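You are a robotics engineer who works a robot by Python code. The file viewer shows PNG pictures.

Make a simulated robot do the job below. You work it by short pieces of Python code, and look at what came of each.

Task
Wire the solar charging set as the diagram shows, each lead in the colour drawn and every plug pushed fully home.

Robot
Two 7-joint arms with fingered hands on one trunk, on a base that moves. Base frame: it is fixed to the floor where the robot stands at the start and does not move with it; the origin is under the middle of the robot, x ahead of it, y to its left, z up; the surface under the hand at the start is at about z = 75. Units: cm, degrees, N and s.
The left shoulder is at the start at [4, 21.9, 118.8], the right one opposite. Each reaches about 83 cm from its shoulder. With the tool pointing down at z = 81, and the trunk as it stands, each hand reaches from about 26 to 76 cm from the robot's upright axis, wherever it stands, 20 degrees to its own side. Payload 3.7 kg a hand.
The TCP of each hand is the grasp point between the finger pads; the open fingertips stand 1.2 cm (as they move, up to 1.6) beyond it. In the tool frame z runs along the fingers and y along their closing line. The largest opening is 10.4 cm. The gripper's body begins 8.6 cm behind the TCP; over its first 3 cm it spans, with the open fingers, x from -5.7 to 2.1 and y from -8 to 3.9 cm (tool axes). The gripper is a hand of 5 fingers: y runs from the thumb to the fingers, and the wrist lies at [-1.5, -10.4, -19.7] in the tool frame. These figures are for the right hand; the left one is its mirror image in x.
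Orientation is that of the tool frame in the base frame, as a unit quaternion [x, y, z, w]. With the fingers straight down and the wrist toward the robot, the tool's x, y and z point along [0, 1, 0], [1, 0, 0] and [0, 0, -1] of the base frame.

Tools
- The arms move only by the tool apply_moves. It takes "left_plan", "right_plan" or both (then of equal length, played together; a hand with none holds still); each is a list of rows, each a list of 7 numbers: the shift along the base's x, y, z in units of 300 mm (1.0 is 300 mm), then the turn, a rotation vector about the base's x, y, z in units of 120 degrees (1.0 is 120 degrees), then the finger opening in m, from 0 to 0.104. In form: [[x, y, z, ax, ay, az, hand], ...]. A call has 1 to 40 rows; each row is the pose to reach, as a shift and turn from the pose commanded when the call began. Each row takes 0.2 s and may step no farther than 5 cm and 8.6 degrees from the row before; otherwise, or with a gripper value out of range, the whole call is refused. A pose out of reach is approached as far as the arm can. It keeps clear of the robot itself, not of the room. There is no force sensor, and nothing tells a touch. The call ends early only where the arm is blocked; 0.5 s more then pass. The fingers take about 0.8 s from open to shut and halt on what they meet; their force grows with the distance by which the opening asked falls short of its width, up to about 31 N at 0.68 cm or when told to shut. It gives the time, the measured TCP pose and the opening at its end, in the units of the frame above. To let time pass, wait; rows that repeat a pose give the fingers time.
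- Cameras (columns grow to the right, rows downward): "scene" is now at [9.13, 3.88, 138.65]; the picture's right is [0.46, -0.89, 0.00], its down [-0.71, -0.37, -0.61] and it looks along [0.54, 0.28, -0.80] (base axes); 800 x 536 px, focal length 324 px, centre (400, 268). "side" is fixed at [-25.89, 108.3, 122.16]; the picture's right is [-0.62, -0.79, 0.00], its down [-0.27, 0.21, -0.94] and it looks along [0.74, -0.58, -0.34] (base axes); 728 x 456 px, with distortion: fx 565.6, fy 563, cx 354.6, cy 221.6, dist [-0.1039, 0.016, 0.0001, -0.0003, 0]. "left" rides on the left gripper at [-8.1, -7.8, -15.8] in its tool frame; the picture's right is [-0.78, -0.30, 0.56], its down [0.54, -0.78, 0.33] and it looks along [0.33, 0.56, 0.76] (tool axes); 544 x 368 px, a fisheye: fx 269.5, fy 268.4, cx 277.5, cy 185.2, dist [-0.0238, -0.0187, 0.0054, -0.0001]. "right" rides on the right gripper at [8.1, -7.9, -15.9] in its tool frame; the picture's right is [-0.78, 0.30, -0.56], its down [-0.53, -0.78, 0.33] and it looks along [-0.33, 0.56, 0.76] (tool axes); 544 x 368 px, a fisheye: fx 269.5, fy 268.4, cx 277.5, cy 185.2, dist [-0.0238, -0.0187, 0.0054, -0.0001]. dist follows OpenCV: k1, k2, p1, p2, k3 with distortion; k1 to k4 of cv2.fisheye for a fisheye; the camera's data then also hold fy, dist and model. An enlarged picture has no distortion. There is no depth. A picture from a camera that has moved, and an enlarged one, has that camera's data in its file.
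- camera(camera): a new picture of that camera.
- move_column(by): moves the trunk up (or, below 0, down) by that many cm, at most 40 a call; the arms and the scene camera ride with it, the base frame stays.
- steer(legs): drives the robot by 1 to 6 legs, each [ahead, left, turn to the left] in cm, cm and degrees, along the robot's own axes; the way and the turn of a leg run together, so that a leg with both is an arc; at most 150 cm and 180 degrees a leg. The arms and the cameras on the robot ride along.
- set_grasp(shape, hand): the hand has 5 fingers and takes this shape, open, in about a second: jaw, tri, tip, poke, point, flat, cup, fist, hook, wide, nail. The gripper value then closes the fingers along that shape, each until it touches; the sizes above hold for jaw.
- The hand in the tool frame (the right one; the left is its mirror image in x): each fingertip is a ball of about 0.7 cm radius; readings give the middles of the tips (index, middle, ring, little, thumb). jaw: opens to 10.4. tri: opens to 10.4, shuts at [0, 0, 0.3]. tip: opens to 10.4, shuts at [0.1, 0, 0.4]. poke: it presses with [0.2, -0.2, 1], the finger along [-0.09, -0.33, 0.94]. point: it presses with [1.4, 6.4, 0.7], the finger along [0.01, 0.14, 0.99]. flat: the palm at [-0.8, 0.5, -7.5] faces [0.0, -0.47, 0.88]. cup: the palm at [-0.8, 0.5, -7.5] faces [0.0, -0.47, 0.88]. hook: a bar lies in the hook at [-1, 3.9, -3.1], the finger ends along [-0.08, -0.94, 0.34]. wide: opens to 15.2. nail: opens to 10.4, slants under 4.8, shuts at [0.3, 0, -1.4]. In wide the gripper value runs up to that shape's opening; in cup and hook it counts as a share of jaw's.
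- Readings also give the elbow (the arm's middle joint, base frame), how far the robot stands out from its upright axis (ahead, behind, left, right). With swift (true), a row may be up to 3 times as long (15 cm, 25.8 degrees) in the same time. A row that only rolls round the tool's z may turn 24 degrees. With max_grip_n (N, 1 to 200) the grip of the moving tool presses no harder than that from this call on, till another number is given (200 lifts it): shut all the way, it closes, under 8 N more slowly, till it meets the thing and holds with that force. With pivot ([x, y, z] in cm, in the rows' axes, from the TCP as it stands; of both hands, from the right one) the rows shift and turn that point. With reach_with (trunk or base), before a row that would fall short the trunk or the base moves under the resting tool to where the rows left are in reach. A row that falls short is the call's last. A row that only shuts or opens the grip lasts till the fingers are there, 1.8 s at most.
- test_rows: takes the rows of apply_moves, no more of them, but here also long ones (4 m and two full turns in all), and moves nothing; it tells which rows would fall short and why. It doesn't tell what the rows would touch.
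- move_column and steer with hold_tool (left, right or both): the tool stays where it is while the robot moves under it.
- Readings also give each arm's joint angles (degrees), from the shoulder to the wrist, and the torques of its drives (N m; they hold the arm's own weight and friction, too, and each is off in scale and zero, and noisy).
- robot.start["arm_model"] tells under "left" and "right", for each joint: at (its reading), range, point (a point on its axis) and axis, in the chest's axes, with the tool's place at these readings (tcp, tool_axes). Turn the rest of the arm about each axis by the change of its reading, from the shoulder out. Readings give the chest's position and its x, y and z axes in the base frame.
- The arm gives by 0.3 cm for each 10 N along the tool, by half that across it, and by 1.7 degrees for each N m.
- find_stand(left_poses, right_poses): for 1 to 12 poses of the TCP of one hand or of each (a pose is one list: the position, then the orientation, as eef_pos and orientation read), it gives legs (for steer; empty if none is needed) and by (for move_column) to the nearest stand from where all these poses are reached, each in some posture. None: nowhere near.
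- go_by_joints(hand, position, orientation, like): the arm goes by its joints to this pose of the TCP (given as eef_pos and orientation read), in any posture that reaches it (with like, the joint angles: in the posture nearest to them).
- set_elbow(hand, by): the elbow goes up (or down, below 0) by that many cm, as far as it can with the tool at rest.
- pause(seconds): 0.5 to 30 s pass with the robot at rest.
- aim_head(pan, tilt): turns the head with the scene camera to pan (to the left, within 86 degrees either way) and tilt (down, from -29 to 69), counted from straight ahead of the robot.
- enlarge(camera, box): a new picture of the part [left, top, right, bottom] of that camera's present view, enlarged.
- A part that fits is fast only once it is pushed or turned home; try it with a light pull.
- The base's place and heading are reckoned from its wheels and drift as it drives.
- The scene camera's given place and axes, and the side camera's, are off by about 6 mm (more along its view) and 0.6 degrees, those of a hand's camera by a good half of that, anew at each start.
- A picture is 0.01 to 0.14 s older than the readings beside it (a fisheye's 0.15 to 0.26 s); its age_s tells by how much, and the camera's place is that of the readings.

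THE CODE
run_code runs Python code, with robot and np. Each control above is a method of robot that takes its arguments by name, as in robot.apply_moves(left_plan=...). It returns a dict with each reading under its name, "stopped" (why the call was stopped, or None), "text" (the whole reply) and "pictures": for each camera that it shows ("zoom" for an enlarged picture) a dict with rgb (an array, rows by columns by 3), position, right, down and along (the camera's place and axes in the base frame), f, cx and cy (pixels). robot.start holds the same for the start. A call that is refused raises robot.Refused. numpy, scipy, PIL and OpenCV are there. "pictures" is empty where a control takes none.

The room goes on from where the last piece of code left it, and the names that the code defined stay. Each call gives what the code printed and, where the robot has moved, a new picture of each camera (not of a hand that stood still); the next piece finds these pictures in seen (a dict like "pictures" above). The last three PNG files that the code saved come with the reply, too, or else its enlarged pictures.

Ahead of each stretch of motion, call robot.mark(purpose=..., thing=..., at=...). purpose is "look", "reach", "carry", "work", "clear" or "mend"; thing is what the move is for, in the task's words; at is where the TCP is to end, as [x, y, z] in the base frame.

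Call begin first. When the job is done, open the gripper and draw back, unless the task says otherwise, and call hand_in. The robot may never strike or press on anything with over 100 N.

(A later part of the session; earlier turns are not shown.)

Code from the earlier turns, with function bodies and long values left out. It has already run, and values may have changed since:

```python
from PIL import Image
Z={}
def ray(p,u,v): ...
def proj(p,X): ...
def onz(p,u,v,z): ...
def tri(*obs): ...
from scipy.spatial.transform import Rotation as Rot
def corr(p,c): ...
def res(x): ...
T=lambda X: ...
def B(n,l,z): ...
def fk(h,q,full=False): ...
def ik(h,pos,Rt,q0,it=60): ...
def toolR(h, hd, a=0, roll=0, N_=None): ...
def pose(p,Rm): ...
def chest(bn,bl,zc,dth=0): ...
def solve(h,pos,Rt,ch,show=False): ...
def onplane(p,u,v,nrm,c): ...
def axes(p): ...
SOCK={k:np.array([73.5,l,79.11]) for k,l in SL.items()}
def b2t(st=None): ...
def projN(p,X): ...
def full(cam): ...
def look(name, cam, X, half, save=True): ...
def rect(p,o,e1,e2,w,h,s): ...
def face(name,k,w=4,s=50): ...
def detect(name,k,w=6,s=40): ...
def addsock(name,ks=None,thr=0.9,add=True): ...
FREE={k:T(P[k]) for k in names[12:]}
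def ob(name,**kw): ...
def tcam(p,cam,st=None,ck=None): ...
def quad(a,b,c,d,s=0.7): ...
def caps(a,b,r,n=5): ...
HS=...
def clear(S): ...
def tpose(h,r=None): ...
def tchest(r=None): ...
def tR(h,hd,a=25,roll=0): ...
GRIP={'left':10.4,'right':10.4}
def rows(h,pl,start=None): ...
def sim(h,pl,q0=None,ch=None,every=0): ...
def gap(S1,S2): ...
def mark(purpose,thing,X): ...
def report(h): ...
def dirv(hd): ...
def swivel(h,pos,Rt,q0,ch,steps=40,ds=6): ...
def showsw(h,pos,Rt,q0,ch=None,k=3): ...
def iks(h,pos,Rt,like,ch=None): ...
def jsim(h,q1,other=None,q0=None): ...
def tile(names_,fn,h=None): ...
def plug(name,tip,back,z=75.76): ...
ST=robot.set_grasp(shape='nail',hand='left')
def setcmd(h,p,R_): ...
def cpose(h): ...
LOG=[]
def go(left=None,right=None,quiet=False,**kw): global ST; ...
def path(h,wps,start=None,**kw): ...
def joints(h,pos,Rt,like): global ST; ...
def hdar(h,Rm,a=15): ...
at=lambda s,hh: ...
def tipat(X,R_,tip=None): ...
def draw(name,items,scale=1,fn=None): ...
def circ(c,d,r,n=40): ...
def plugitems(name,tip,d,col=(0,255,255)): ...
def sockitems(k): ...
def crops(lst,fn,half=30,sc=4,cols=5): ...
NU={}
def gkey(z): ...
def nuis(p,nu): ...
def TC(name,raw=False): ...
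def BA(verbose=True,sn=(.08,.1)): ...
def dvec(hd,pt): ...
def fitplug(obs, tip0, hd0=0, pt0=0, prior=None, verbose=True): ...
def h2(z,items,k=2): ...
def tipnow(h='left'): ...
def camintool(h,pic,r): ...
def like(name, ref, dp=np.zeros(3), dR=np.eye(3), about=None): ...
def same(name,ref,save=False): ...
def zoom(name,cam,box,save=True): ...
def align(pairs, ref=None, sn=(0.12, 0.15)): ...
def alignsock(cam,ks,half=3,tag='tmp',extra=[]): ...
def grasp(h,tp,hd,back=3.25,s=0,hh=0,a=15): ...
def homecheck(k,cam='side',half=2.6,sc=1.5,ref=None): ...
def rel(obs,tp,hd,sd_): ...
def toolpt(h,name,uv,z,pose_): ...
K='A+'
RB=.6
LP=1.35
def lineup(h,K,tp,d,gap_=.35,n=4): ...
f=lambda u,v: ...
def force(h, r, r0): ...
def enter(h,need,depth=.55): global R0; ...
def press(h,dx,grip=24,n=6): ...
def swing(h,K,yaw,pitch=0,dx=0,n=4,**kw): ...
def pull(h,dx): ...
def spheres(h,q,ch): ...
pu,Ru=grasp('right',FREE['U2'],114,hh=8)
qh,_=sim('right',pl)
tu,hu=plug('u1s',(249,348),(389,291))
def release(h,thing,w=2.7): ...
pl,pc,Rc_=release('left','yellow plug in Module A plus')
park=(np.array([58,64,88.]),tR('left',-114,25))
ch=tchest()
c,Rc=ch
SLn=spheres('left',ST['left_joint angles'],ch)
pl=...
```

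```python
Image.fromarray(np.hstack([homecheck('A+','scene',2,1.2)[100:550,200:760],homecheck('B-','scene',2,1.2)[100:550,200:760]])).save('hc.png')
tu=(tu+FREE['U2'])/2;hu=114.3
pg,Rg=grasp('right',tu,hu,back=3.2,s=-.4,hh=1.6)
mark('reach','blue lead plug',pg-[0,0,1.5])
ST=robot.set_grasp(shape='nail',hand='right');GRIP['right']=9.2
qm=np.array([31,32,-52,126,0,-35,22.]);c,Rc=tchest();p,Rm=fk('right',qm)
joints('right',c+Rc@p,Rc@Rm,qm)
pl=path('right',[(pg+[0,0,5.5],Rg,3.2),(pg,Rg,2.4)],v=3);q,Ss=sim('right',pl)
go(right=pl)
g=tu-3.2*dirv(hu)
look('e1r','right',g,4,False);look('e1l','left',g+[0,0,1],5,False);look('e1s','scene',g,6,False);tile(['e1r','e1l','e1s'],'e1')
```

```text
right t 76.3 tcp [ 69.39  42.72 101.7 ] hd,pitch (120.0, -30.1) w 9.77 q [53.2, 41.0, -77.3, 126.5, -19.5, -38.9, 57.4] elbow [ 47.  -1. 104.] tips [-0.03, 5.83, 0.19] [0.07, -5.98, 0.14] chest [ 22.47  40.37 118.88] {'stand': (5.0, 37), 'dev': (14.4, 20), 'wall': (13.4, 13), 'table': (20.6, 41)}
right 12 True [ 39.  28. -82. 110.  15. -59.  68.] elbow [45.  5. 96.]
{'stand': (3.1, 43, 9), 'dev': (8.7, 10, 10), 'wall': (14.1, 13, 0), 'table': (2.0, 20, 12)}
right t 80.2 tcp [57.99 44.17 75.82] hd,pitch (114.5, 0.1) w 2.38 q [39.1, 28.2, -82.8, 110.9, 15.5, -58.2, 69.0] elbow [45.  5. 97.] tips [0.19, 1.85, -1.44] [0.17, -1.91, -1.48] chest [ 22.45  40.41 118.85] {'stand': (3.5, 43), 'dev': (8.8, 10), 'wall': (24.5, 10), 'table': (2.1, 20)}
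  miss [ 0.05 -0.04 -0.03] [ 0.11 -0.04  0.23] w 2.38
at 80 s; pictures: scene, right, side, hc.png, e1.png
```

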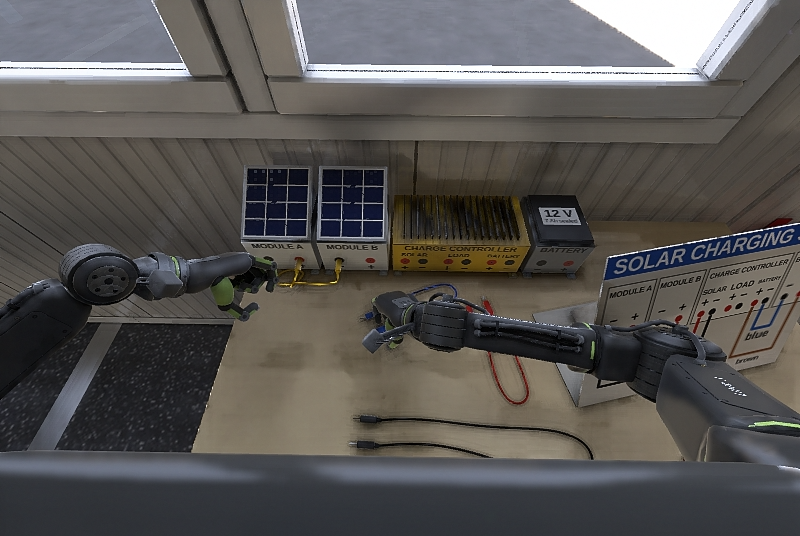

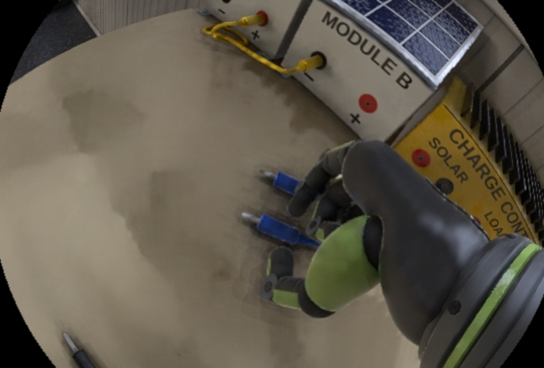

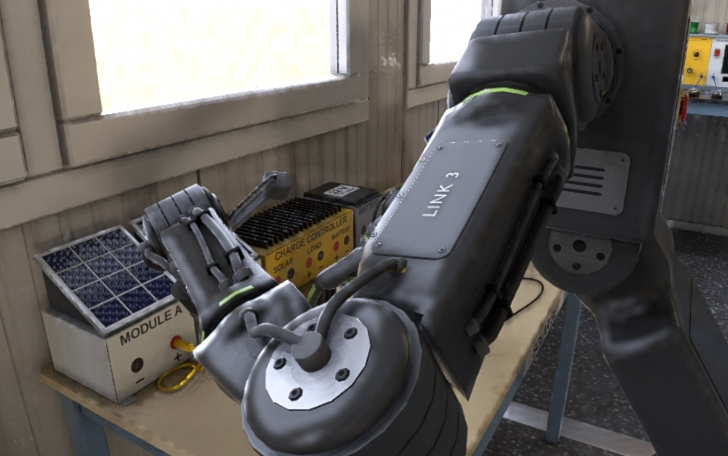

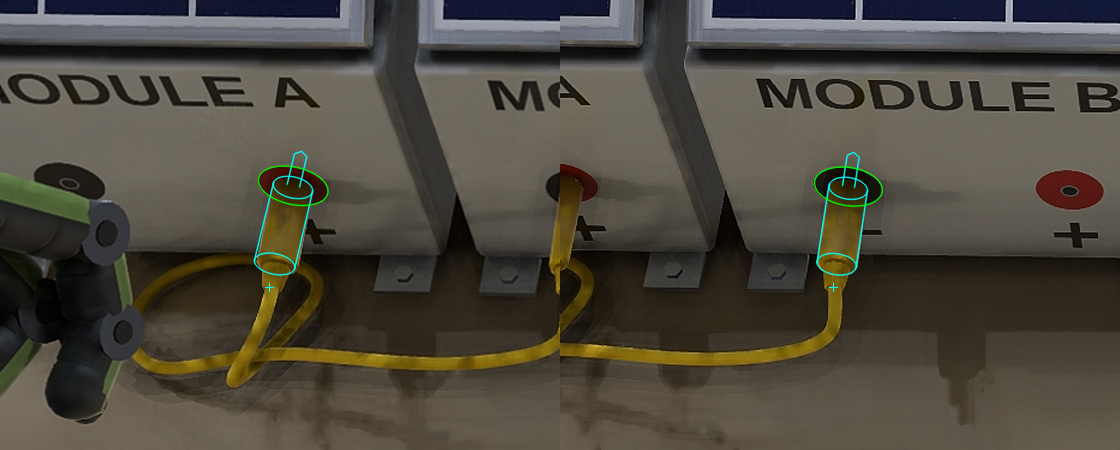

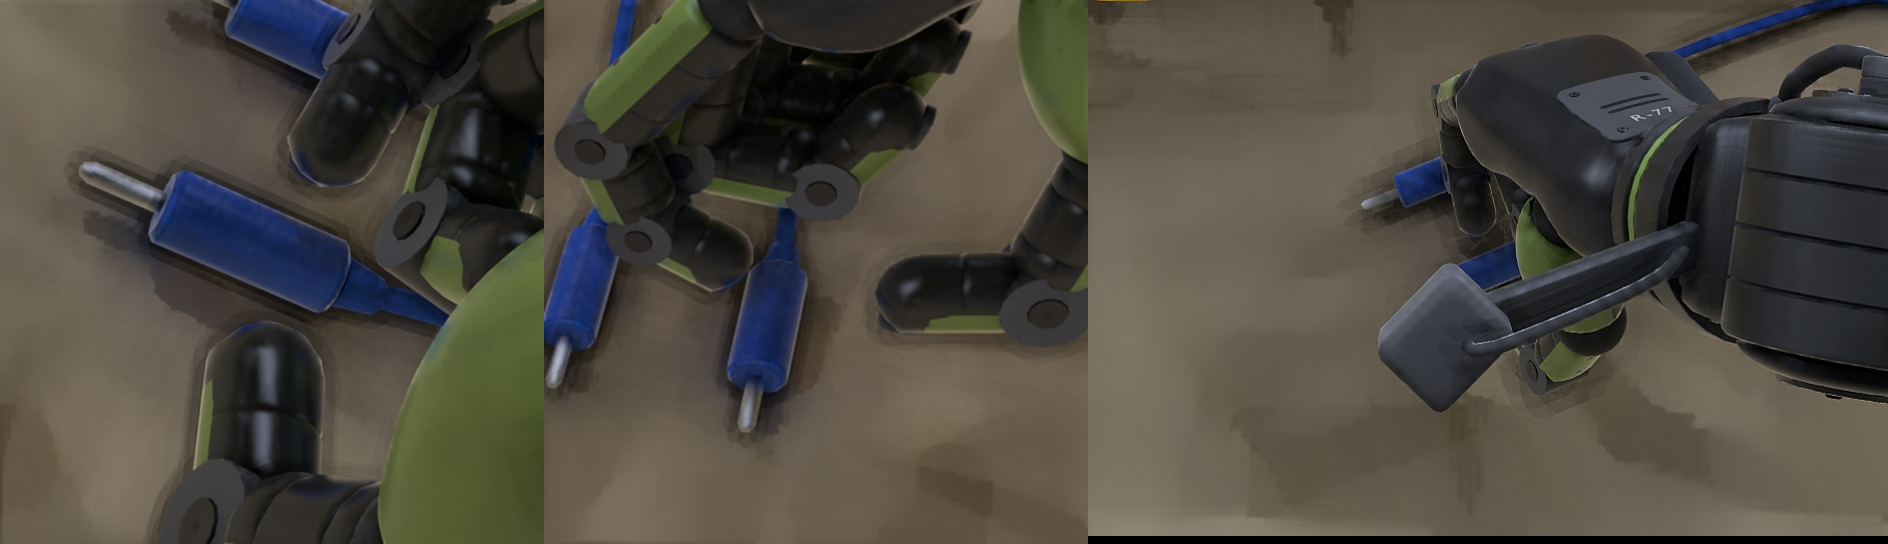

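```python
alignsock('right',['B+','S+'],3,extra=[('e1r',FREE['U2'],np.array([82,170]))]);alignsock('left',['B+','S+','C+'],4,extra=[('e1l',FREE['U2'],np.array([747-544,430]))])
for z in['tmprightB+','tmprightS+']:
    Z[z+'1']=Z[z];addsock(z+'1',[z[-2:]])
ob('e1r',U2=(82,170));ob('e1l',U2=(203,430),U1=(10,386))
X,e=tri(*[(TC(z),u,v) for z,u,v in[('e1r',82,170),('e1l',203,430)]]);print(X,e,tu)
rel({'thumb':[('e1r',266,378),('e1l',914-544,291)],'index':[('e1r',334,140),('e1l',719-544,255)]},X,hu,Rg[:,1])
Ri=tR('right',-3,15,-15);TIP=np.array([3.35,-.25,-.45]);pre=tipat(SOCK['T-']-[3.2,0,0],Ri)
pg,Rg=grasp('right',tu,hu,back=3.2,s=-1,hh=4)
for like in([39,28,-82,110,15,-59,68],[21,18,-54,119,16,-77,44],[11,9,-42,119,12,-80,30]):
    qq,ok=iks('right',pg,Rg,like);print(qq,tchest()[0]+tchest()[1]@fk('right',qq,True)[2][3])
    pl=path('right',[(np.array([61,36,83.]),tR('right',80,15),0),(np.array([65,20,83.]),tR('right',25,15,-15),0),(pre,Ri,0)],start=(pg,Rg));q,Ss=sim('right',pl,qq,every=6)
```

```text
B+ 0.99 S+ 0.96 align e1r [ 0.04  0.01 -0.04 -0.06  0.04 -0.04] res 0.007
B+ 0.99 S+ 0.99 C+ 0.98 align e1l [ 0.02 -0.14 -0.15 -0.06  0.04  0.02] res 0.007
tmprightB+1 B+ 0.99 [ 0.   -0.    0.01] | 
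tmprightS+1 S+ 0.958 [ 0.  0. -0.] | 
[56.96 47.18 75.72] [0.0, 0.0] [56.96 47.18 75.74]
thumb [0.03, 0.03] back 3.32 lat -2.36 h 1.59
index [0.02, 0.02] back 3.24 lat 1.5 h 1.54
[ 39.93  28.65 -81.19 115.06  17.15 -62.54  68.67] [45.08  4.86 97.01]
right 0 True [ 39.  29. -80. 117.  16. -66.  72.] elbow [45.  4. 97.]
right 6 True [ 34.  32. -70. 125.   1. -97.  98.] elbow [42.  3. 96.]
right 10 False [  30.   30.  -67.  121.  -11. -113.  111.] elbow [41.  4. 95.]
right 11 False [  22.   26.  -56.  119.  -21. -113.  105.] elbow [38.  6. 92.]
right 12 False [  16.   21.  -47.  116.  -30. -113.  100.] elbow [36.  8. 90.]
right 17 True [  15.   17.  -29.   96.  -33. -111.  110.] elbow [36. 10. 90.]
{'stand': (2.5, 13, 17), 'dev': (4.1, 24, 17), 'wall': (10.1, 25, 17), 'table': (3.1, 20, 17)}
[ 17.09  20.22 -55.24 115.07  14.03 -69.14  43.2 ] [36.36  8.89 90.22]
right 0 True [ 16.  20. -54. 117.  12. -72.  46.] elbow [36.  9. 90.]
right 6 True [ 10.  18. -44. 125. -14. -94.  71.] elbow [33. 10. 89.]
right 12 True [   9.   14.  -38.  116.  -39. -107.   91.] elbow [33. 12. 88.]
right 17 True [  12.   12.  -23.   96.  -39. -107.  105.] elbow [35. 12. 89.]
{'stand': (2.5, 13, 17), 'dev': (4.1, 24, 17), 'wall': (10.1, 25, 17), 'table': (3.1, 20, 17)}
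[  6.87  11.68 -43.01 115.07  10.98 -72.18  28.73] [31.55 13.22 87.94]
right 0 True [  6.  11. -42. 117.   8. -74.  32.] elbow [31. 13. 88.]
right 6 True [  0.   6. -33. 125. -21. -89.  55.] elbow [28. 16. 87.]
right 12 True [  0.   1. -26. 116. -51. -95.  78.] elbow [28. 19. 87.]
right 17 True [  8.  -0. -10.  96. -53. -97.  95.] elbow [33. 19. 88.]
{'stand': (2.5, 13, 17), 'dev': (4.1, 24, 17), 'wall': (10.1, 25, 17), 'table': (3.1, 20, 17)}
at 80 s; pictures: 324_zoom.png, 326_zoom.png, 328_zoom.png
```

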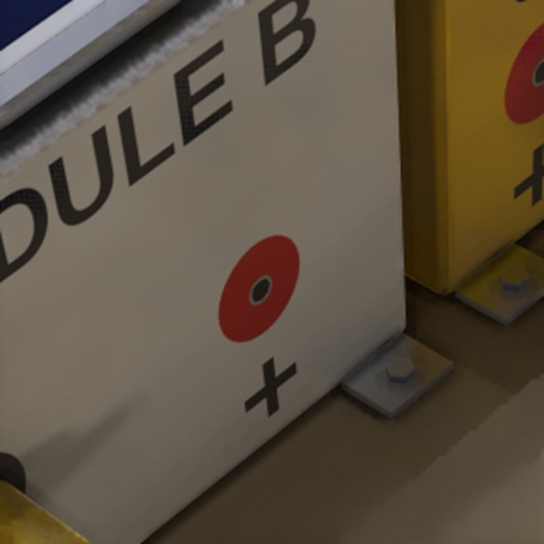

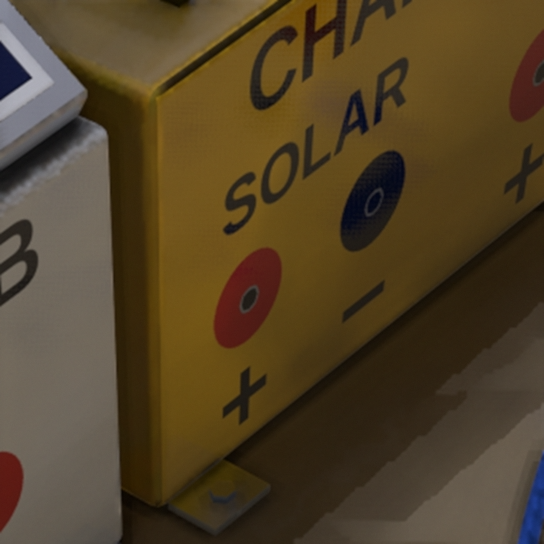

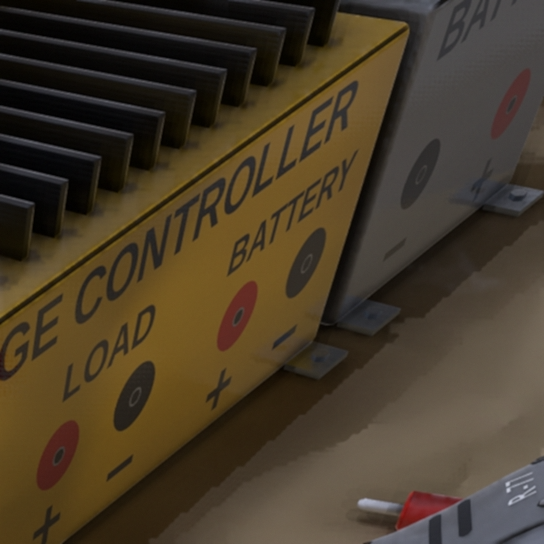

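```python
def G(s,hh,back=3.15):return grasp('right',tu,hu,back=back,s=s,hh=hh)[0]
go(right=[(G(-.5,1.0),Rg,2.4),(G(-.72,.6),Rg,2.4),(G(-.95,.28),Rg,2.4),(G(-1.0,.13),Rg,2.3),(G(-.9,.13),Rg,0),(G(-.9,.13),Rg,0)],max_grip_n=9)
look('e2r','right',g,4,False);look('e2l','left',g,4,False);tile(['e2r','e2l'],'e2')
```

```text
right t 82.9 tcp [57.29 44.07 74.5 ] hd,pitch (114.5, 0.1) w 0.74 q [37.3, 28.3, -83.2, 109.8, 13.3, -56.7, 69.4] elbow [44.  5. 96.] tips [0.44, 0.85, -1.4] [0.26, -1.24, -1.63] chest [ 22.45  40.41 118.85] {'stand': (3.8, 43), 'dev': (9.4, 10), 'wall': (25.7, 4), 'table': (0.8, 20)}
  miss [-0.18  0.02  0.12] [ 0.11 -0.04  0.23] w 0.74
at 83 s; pictures: scene, right, side, e2.png
```

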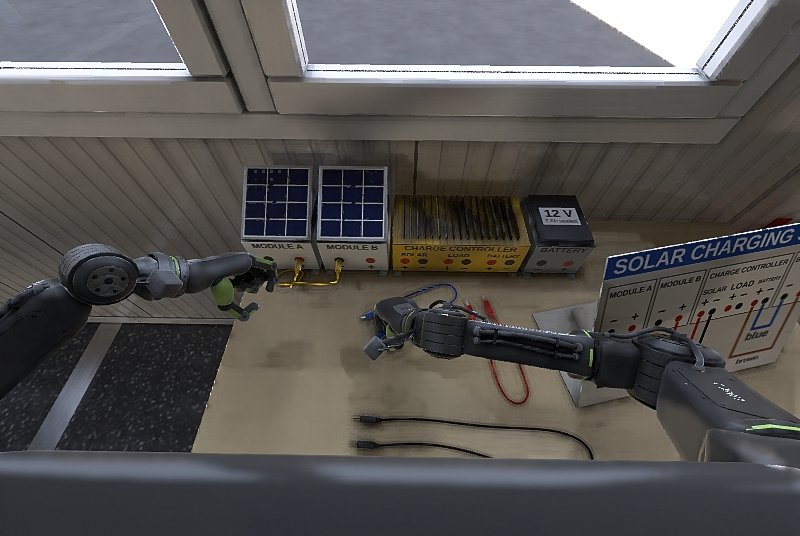

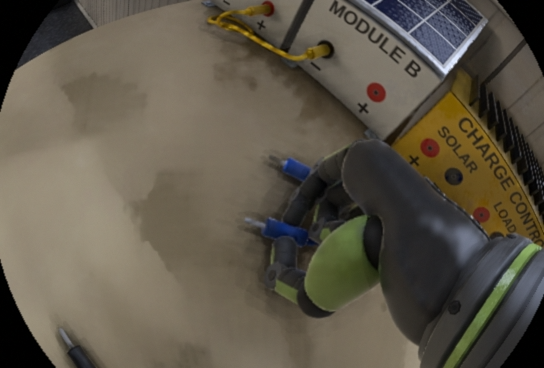

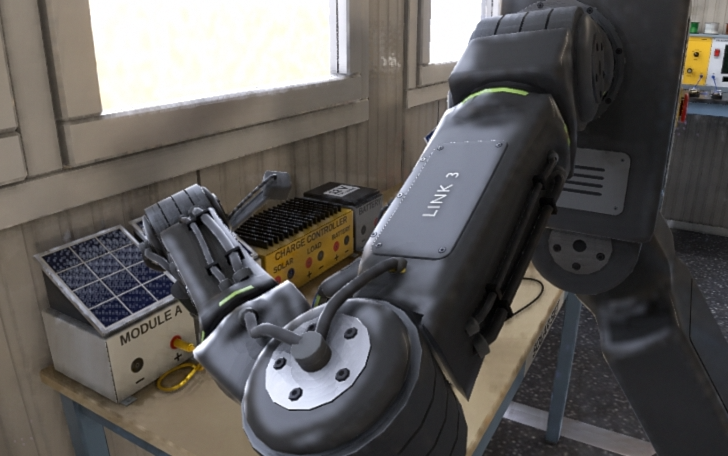

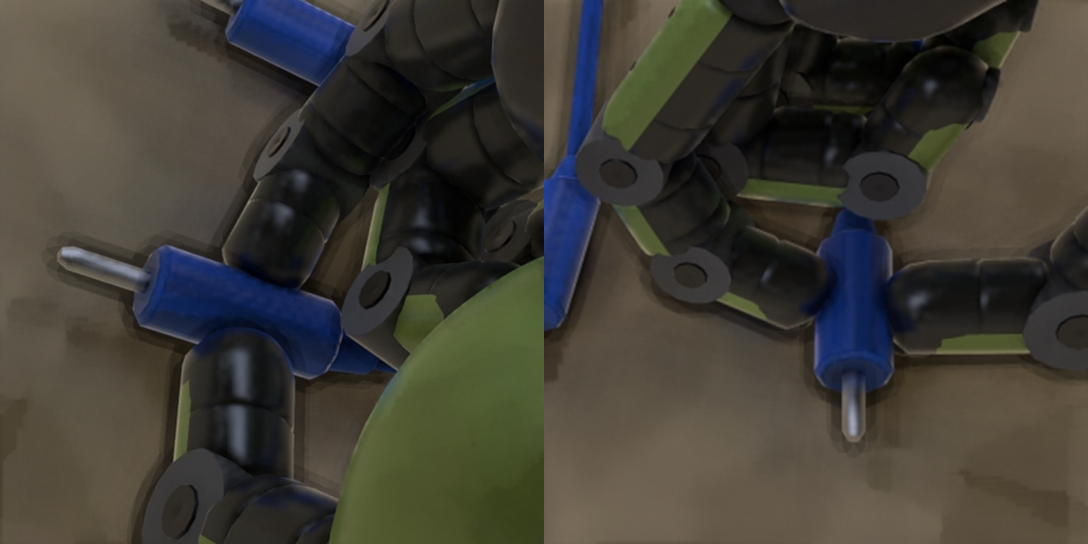

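```python
def inhand(h,name,tip,back):
    a,hh=plug(name,tip,back);p,R_=cpose(h);return R_.T@(a-p),hh-hdar(h,R_)[0]
alignsock('right',['B+','S+'],3)
TIP,yo=inhand('right','e2r',(57,255),(380,368));print(TIP,yo)
pc,Rc_=cpose('right');K='T-'
mark('carry','blue plug to Battery minus',SOCK[K]-[6,0,1])
go(right=[(pc+[0,0,z],Rc_,0) for z in(.6,1.4,2.4,3.4,4.2)],quiet=True)
ST=robot.set_elbow(hand='right',by=-8);LOG.append(ST);print(ST['stopped']);report('right');print(tpose('right')[0]-cpose('right')[0])
Ri=Rot.from_euler('x',-15,degrees=True).as_matrix()@tR('right',-6,15);pre=tipat(SOCK[K]-[3.2,0,0],Ri)
pl=path('right',[(np.array([61,36,83.]),tR('right',80,15),0),(np.array([65.5,20,83.]),tR('right',22,15,-15),0),(pre,Ri,0)],w=6.5);q,Ss=sim('right',pl,every=6)
print(robot.test_rows(right_plan=rows('right',pl+[(pre+[4.5,0,0],Ri,0)],cpose('right')))['text'])
```

```text
B+ 0.99 S+ 0.96 align tmprightB+ [-0.09  0.02 -0.06 -0.04  0.07  0.03] res 0.004
plug e2r [55.6  46.48 75.76] len 5.29 hd 120.1
[ 3.24 -0.71 -0.57] 5.830130101668814
  miss [-0.1  -0.    0.06] [ 0.11 -0.04  0.23] w 0.7
None
right t 85.7 tcp [57.33 44.15 78.75] hd,pitch (114.5, 0.2) w 0.7 q [14.5, 18.6, -52.0, 116.0, 13.9, -70.6, 39.7] elbow [35. 10. 90.] tips [0.44, 0.85, -1.4] [0.26, -1.24, -1.63] chest [ 22.31  40.54 118.9 ] {'stand': (7.5, 43), 'dev': (9.5, 10), 'wall': (23.4, 10), 'table': (4.9, 20)}
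[-0.14  0.1   0.17]
right 0 True [ 14.  18. -51. 117.  12. -72.  42.] elbow [35. 10. 90.]
right 6 True [  8.  15. -42. 125. -10. -91.  64.] elbow [32. 11. 89.]
right 12 True [   7.   11.  -38.  119.  -36. -102.   82.] elbow [31. 14. 88.]
right 18 True [  10.    9.  -23.  100.  -44. -106.  101.] elbow [34. 14. 88.]
right 20 True [  12.    9.  -19.   95.  -44. -105.  105.] elbow [34. 14. 89.]
{'stand': (2.5, 13, 20), 'dev': (4.0, 24, 20), 'wall': (9.8, 25, 20), 'table': (3.0, 20, 20)}
every row is in reach
right fingertips at the last pose, as now bent (base frame): [[64.3, 31.8, 79.4], [61.4, 33.3, 82.8], [59.6, 33.0, 83.1], [58.3, 32.8, 83.1], [63.6, 33.8, 79.0]]
at 86 s; pictures: scene, right, side, 336_zoom.png, 338_zoom.png
```

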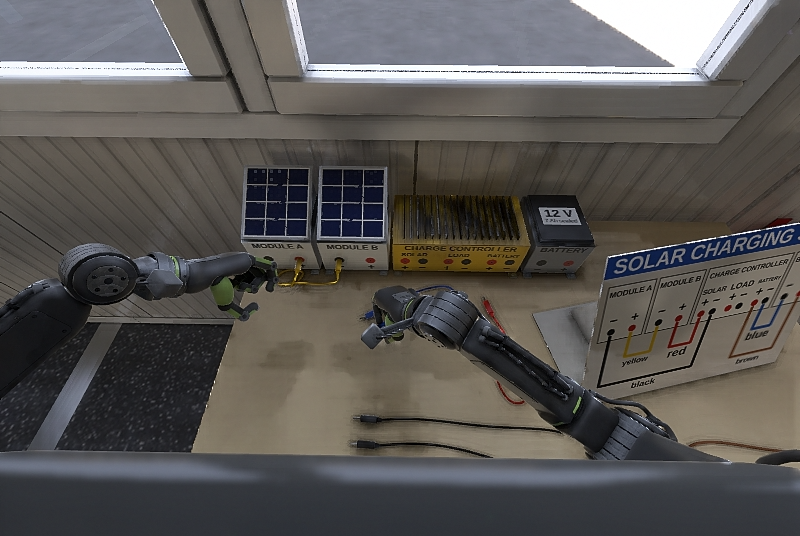

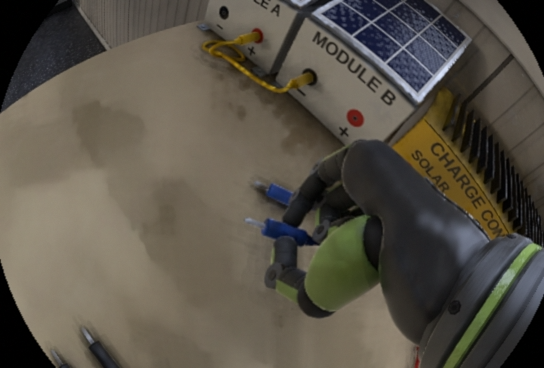

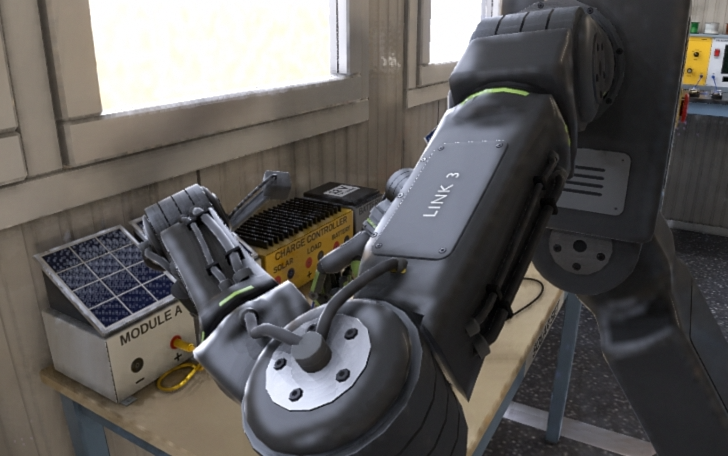

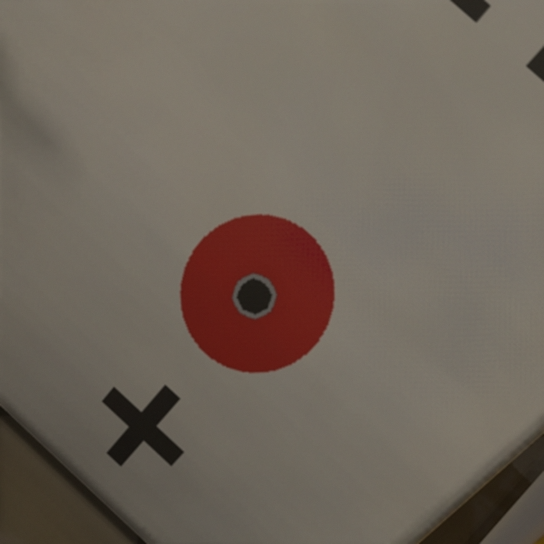

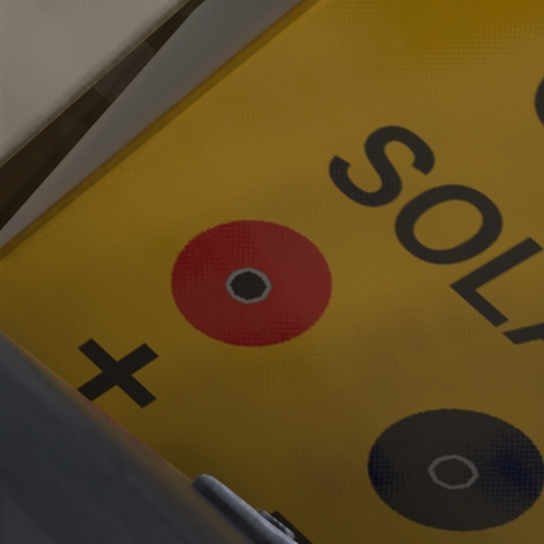

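```python
look('f0s','scene',[73,10,77],7,False);alignsock('scene',['C+','C-','T-','T+'],4)
look('f0t','scene',[73,40,77],7,False)
tile(['f0s','f0t'],'f0')
go(right=pl,max_grip_n=14)
X=SOCK[K]-[3,0,0]
look('f1r','right',X+[.7,0,0],3.6,False);look('f1l','left',X,5,False);look('f1s','scene',X,6,False);look('f1d','side',X,5,False)
tile(['f1r','f1l'],'f1');tile(['f1s','f1d'],'f1b')
```

```text
C+ 0.99 C- 0.98 T- 0.97 T+ 0.99 align tmpsceneC+ [ 0.05 -0.06 -0.07  0.03  0.   -0.02] res 0.006
right t 90.3 tcp [67.18  8.01 77.93] hd,pitch (-5.9, 1.6) w 0.52 q [11.2, 8.8, -18.4, 95.5, -44.0, -105.4, 104.6] elbow [34. 14. 89.] tips [0.44, 0.85, -1.4] [0.35, -1.34, -1.49] chest [ 22.47  40.42 118.88] {'stand': (2.3, 13), 'dev': (4.3, 24), 'wall': (9.8, 25), 'table': (3.3, 20)}
  miss [-0.08 -0.15  0.05] [ 0.11 -0.03 -0.08] w 0.52
at 90 s; pictures: scene, right, side, f0.png, f1.png, f1b.png
```

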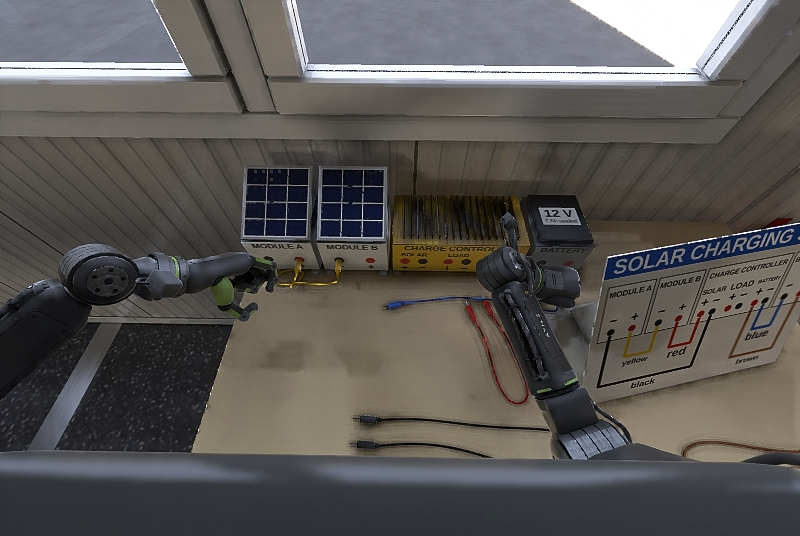

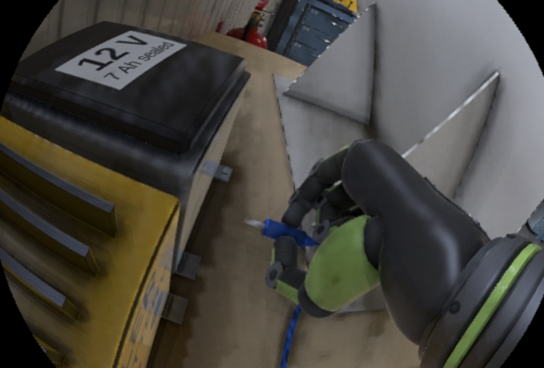

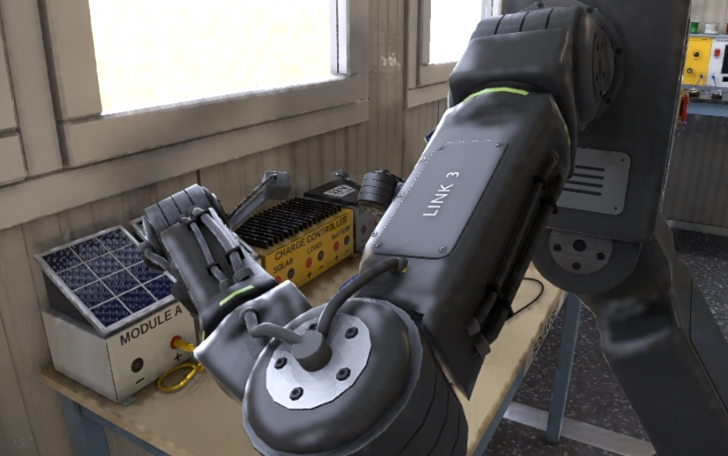

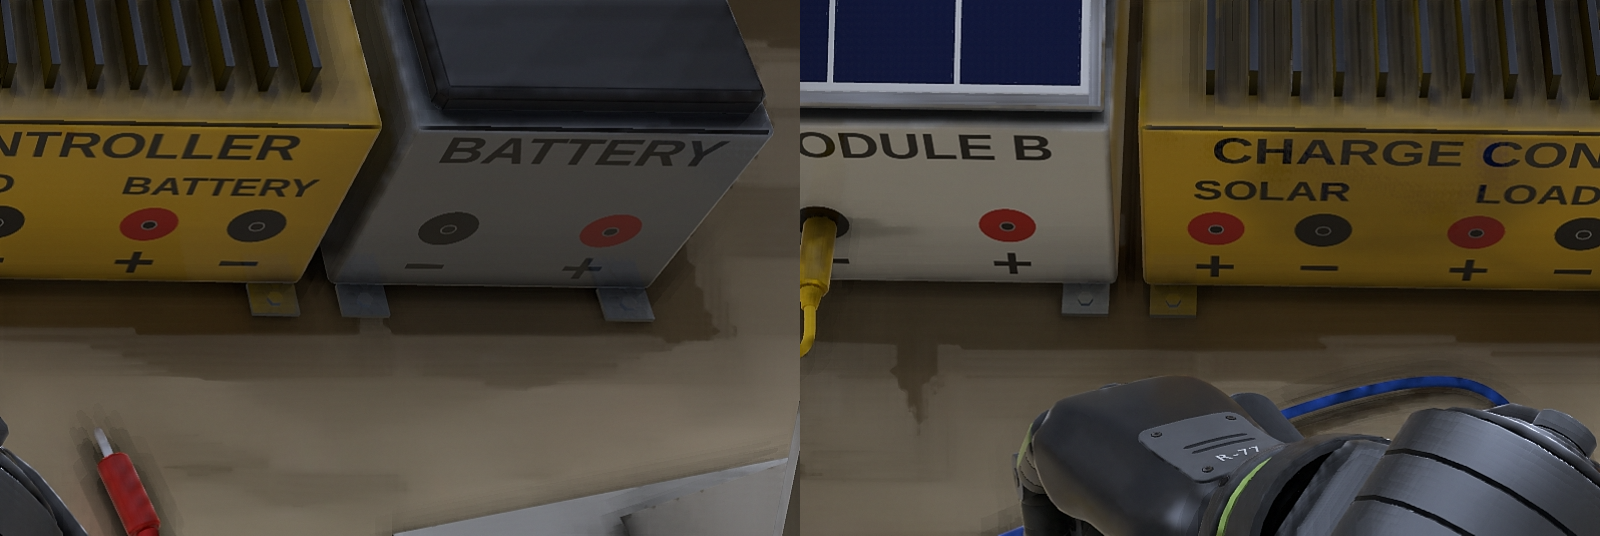

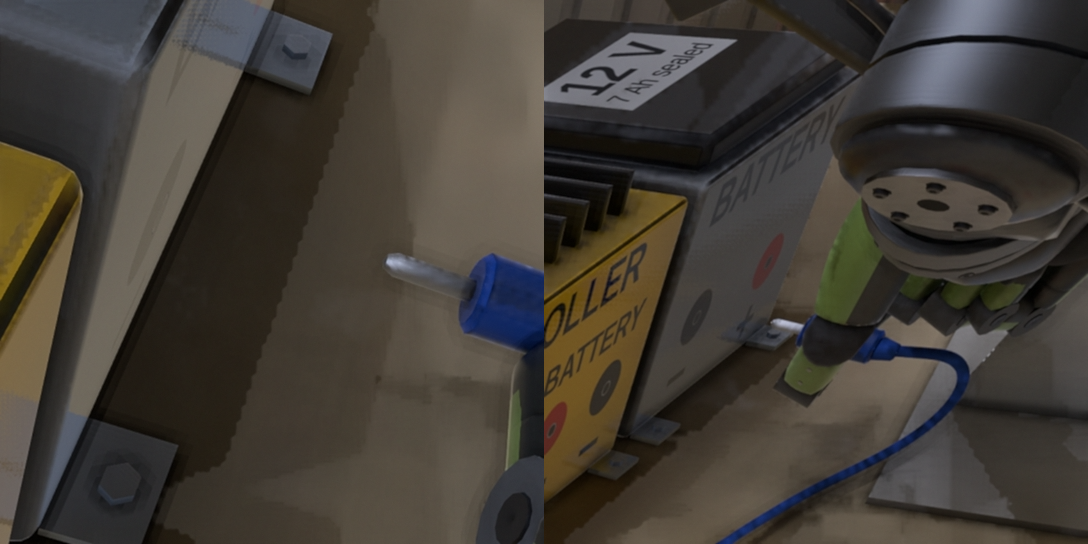

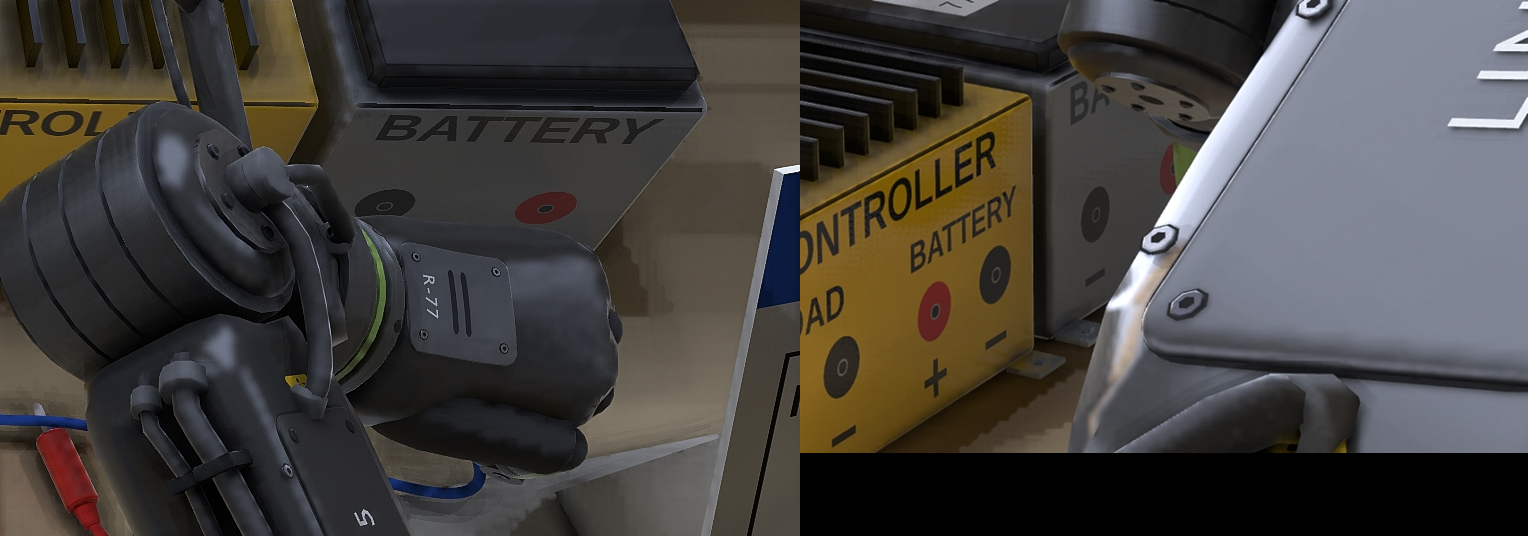

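```python
look('f1r2','right',[72.7,12.5,75.5],3.5,False)
crops([('f0s',272,298),('f0s',364,300),('f0s',626,303),('f0t',373,299),('f0t',285,298),('f1r',297,45),('f1r',120,483),('f1r',386,261),('f1l',228,323),('f1l',352,350)],'cr',half=20,sc=8)
Image.fromarray(Z['f1r2']['rgb']).save('f1r2.png')
```

```text
at 90 s; pictures: cr.png, f1r2.png
```

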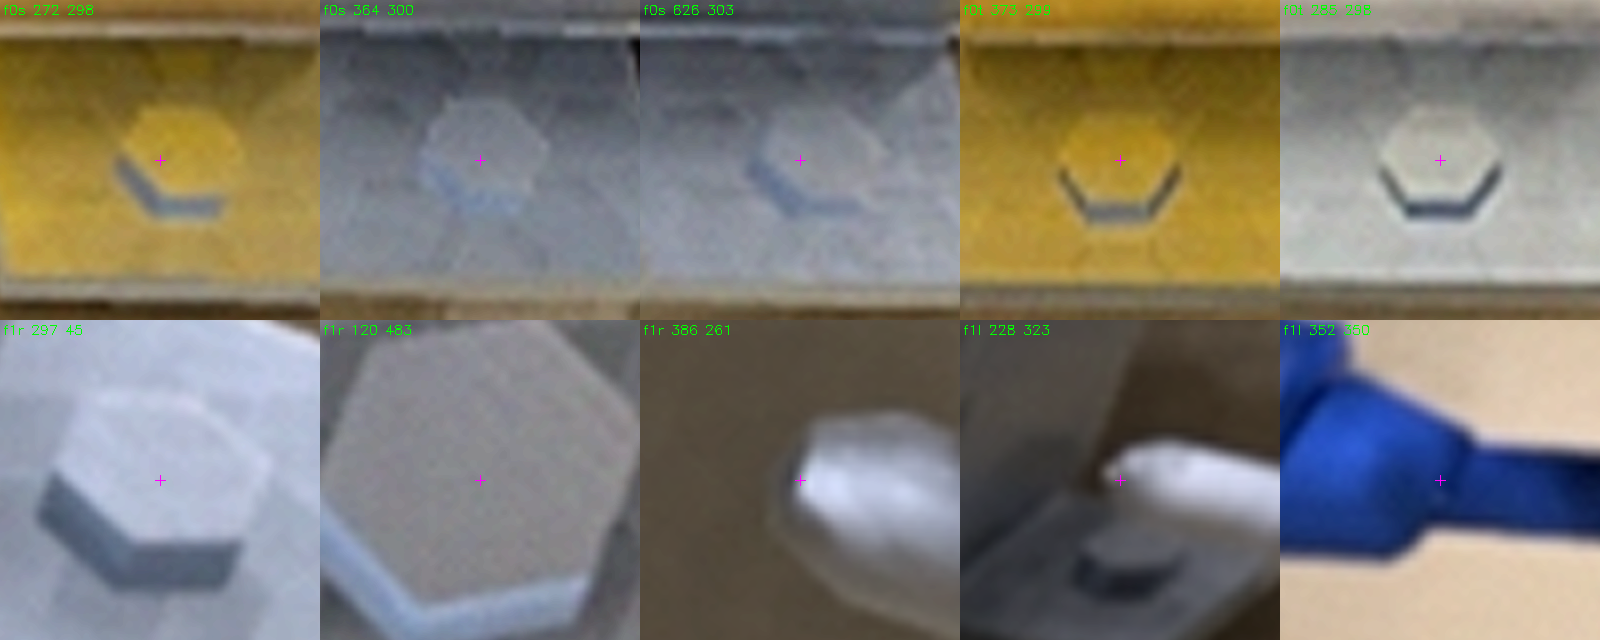

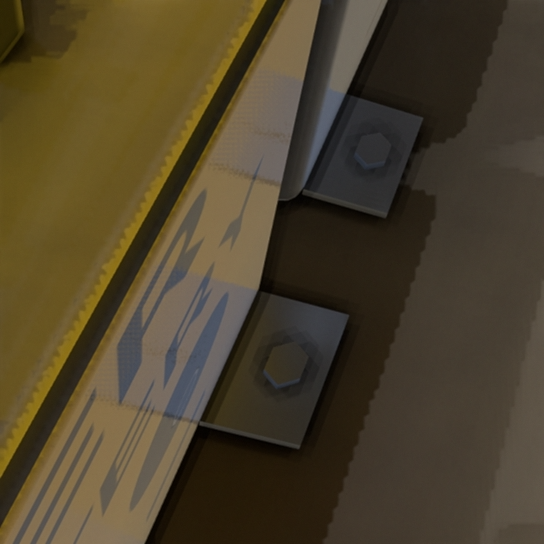

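```python
for k,z,uv in[('bC2','f0s',(274.7,296.8)),('bT1','f0s',(364.7,298.4)),('bT2','f0s',(628.9,301.8)),('bC1','f0t',(373,298.3)),('bB2x','f0t',(285,297))]:
    X=onz(TC(z),*uv,75.49);print(k,X)
    if k!='bB2x':FREE[k]=np.array([72.7,X[1],75.49]);ob(z,**{k:uv})
for k in['C+','C-','T-','T+']:addsock('f0s',[k])
ob('f1r',bT2=(297.2,43.4),bT1=(120,479.5));ob('f1r2',bT1=(373,149),bC2=(286,362));ob('f1l',bT2=(229.6,331.5));addsock('f1l',['C-','T-','T+'])
BA();print({k:FREE[k] for k in FREE if k[0]=='b'},NU[gkey('f1r')],NU[gkey('f1l')])
o=[('f1r','pt',0,385,261),('f1r','e',RB,494,253),('f1r','e',RB,542,269),('f1r','e',RB,468,334),('f1r','e',RB,525,351),('f1l','pt',0,226.2,321.8),('f1l','pt',5.1,353.5,351)]
tp,d=fitplug(o,SOCK[K]-[3.2,0,0]);print('need',SOCK[K]-tp)
Image.fromarray(np.hstack([draw(n,plugitems(n,tp,d)+sockitems(K),1.8) for n in['f1r','f1l']])).save('f2.png')
```

```text
bC2 [72.73 14.43 75.49]
bT1 [72.71 10.97 75.49]
bT2 [72.74  0.83 75.49]
bC1 [72.74 41.06 75.49]
bB2x [72.73 44.47 75.49]
f0s C+ 0.99 [0.   0.   0.01] | 
f0s C- 0.988 [0.   0.01 0.01] | 
f0s T- 0.984 [0.   0.   0.01] | 
f0s T+ 0.99 [ 0.   -0.    0.01] | 
f1l C- 0.983 [ 0.   -0.2  -0.12] | f1l T- 0.975 [ 0.   -0.25 -0.12] | f1l T+ 0.965 [ 0.   -0.31 -0.14] | 
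scene [ 0.53  0.54 -0.48  0.21 -0.53 -0.59] +- [0.09 0.16 0.11 0.11 0.07 0.07]
side [-0.41 -0.47  0.06  0.17  0.07  0.37] +- [0.2  0.16 0.12 0.06 0.11 0.08]
left [-0.14  0.2   0.08  0.29  0.18  0.09] +- [0.07 0.07 0.11 0.08 0.08 0.08]
right [-0.43 -0.19  0.24 -0.16  0.03  0.01] +- [0.08 0.1  0.11 0.11 0.1  0.09]
{0: array([20.8 , -0.03, -0.17,  0.15]), 1: array([20.25,  0.56,  0.09,  0.15])} rms 0.4
{'scB': 0.08, 'sdr': 0.08, 'lfR': 0.14, 'rt0': 0.44, 'scY': 0.09, 'r1p': 0.09, 'l1p': 0.13, 'a3': 0.05, 'a7': 0.11, 'a2j': 0.07}
{'bA2': array([72.7, 60.5, 75.5]), 'bB1': array([72.71, 57.1 , 75.49]), 'bB2': array([72.7 , 44.46, 75.5 ]), 'bC2': array([72.77, 14.42, 75.41]), 'bT1': array([72.75, 10.94, 75.42]), 'bT2': array([72.71,  0.83, 75.5 ]), 'bC1': array([72.71, 41.08, 75.5 ])} [ 0.07 -0.04 -0.04  0.01 -0.03  0.04] [ 0.02  0.01 -0.01 -0.   -0.01  0.04]
tip [70.33  8.7  79.42] hd,pitch [4.72 3.83] rscale 1.018 +- [0.02 0.04 0.04 1.39 1.11] maxres 1.7
need [ 3.17  0.2  -0.31]
at 90 s; pictures: f2.png
```

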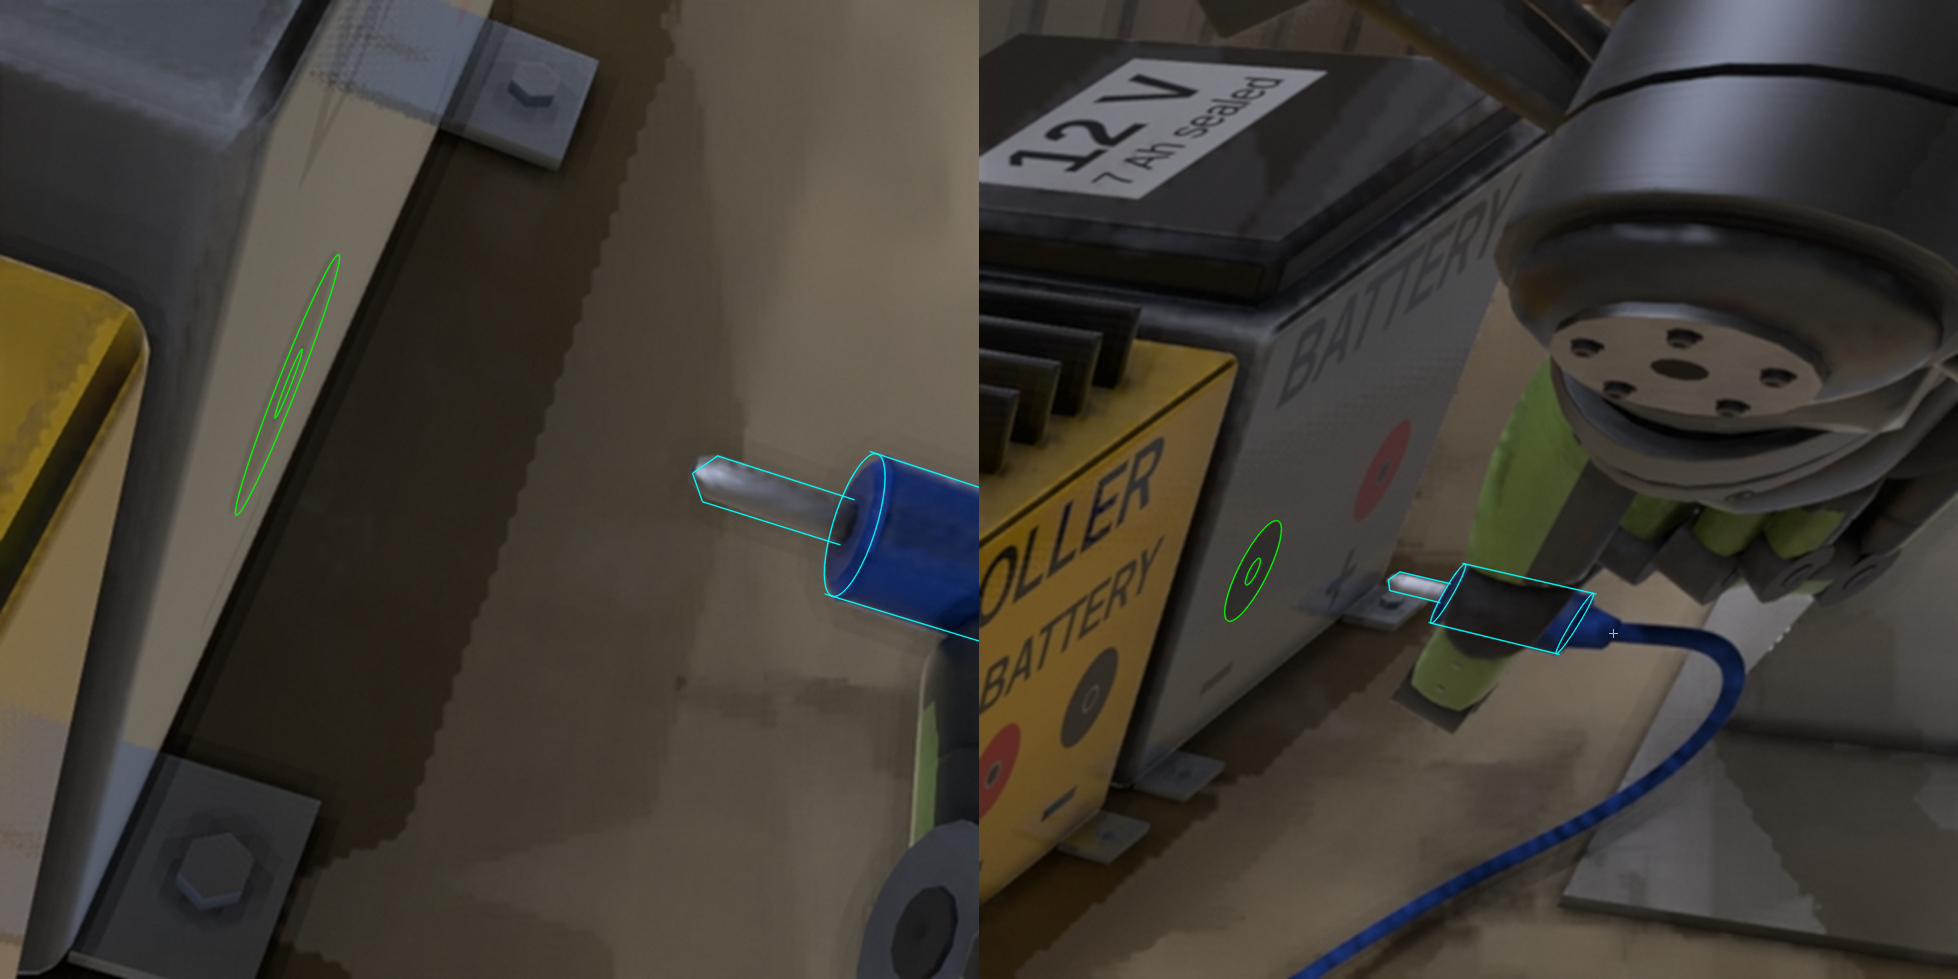

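```python
for k,l in[('bC2',14.43),('bT1',10.96),('bT2',.83),('bC1',41.07)]:FREE[k]=np.array([72.71,l,75.49])
align([('f1r',FREE['bT2'],np.array([297.2,43.4])),('f1r',FREE['bT1'],np.array([120,479.5])),('f1r2',FREE['bT1'],np.array([373,149])),('f1r2',FREE['bC2'],np.array([286,362]))])
tp,d=fitplug(o,SOCK[K]-[3.2,0,0]);print('need',SOCK[K]-tp)
mark('work','blue plug into Battery minus',cpose('right')[0]+[4.5,.3,0])
tgt,dR=lineup('right',K,tp,d)
look('f3r','right',SOCK[K]-[1.2,0,0],4,False);look('f3l','left',SOCK[K]-[2,0,0],4.5,False)
alignsock('left',['C+','C-','T+'],4)
Image.fromarray(np.hstack([draw(n,plugitems(n,tgt,np.array([1.,0,0]))+sockitems(K)+[(FREE[b][None],(255,0,255)) for b in('bT1','bT2')],1.8) for n in['f3r','f3l']])).save('f3.png')
```

```text
align f1r [ 0.02 -0.08 -0.06  0.06 -0.01  0.24] res 0.02
tip [70.33  8.7  79.43] hd,pitch [5.32 4.14] rscale 1.017 +- [0.02 0.04 0.04 1.4  1.11] maxres 1.4
need [ 3.17  0.2  -0.32]
right t 91.3 tcp [70.15  8.63 77.93] hd,pitch (-10.9, -2.8) w 0.52 q [20.1, 4.7, -17.2, 83.1, -44.8, -108.6, 104.5] elbow [39. 16. 90.] tips [0.44, 0.85, -1.4] [0.35, -1.34, -1.49] chest [ 22.59  40.29 118.91] {'stand': (4.3, 13), 'dev': (1.8, 20), 'wall': (5.0, 25), 'table': (3.2, 20)}
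  miss [0.04 0.03 0.13] [0.08 0.22 0.05] w 0.52
C+ 0.98 C- 0.99 align tmpleftC+ [ 0.01 -0.01 -0.01 -0.    0.    0.07] res 0.007
at 91 s; pictures: scene, right, side, f3.png
```

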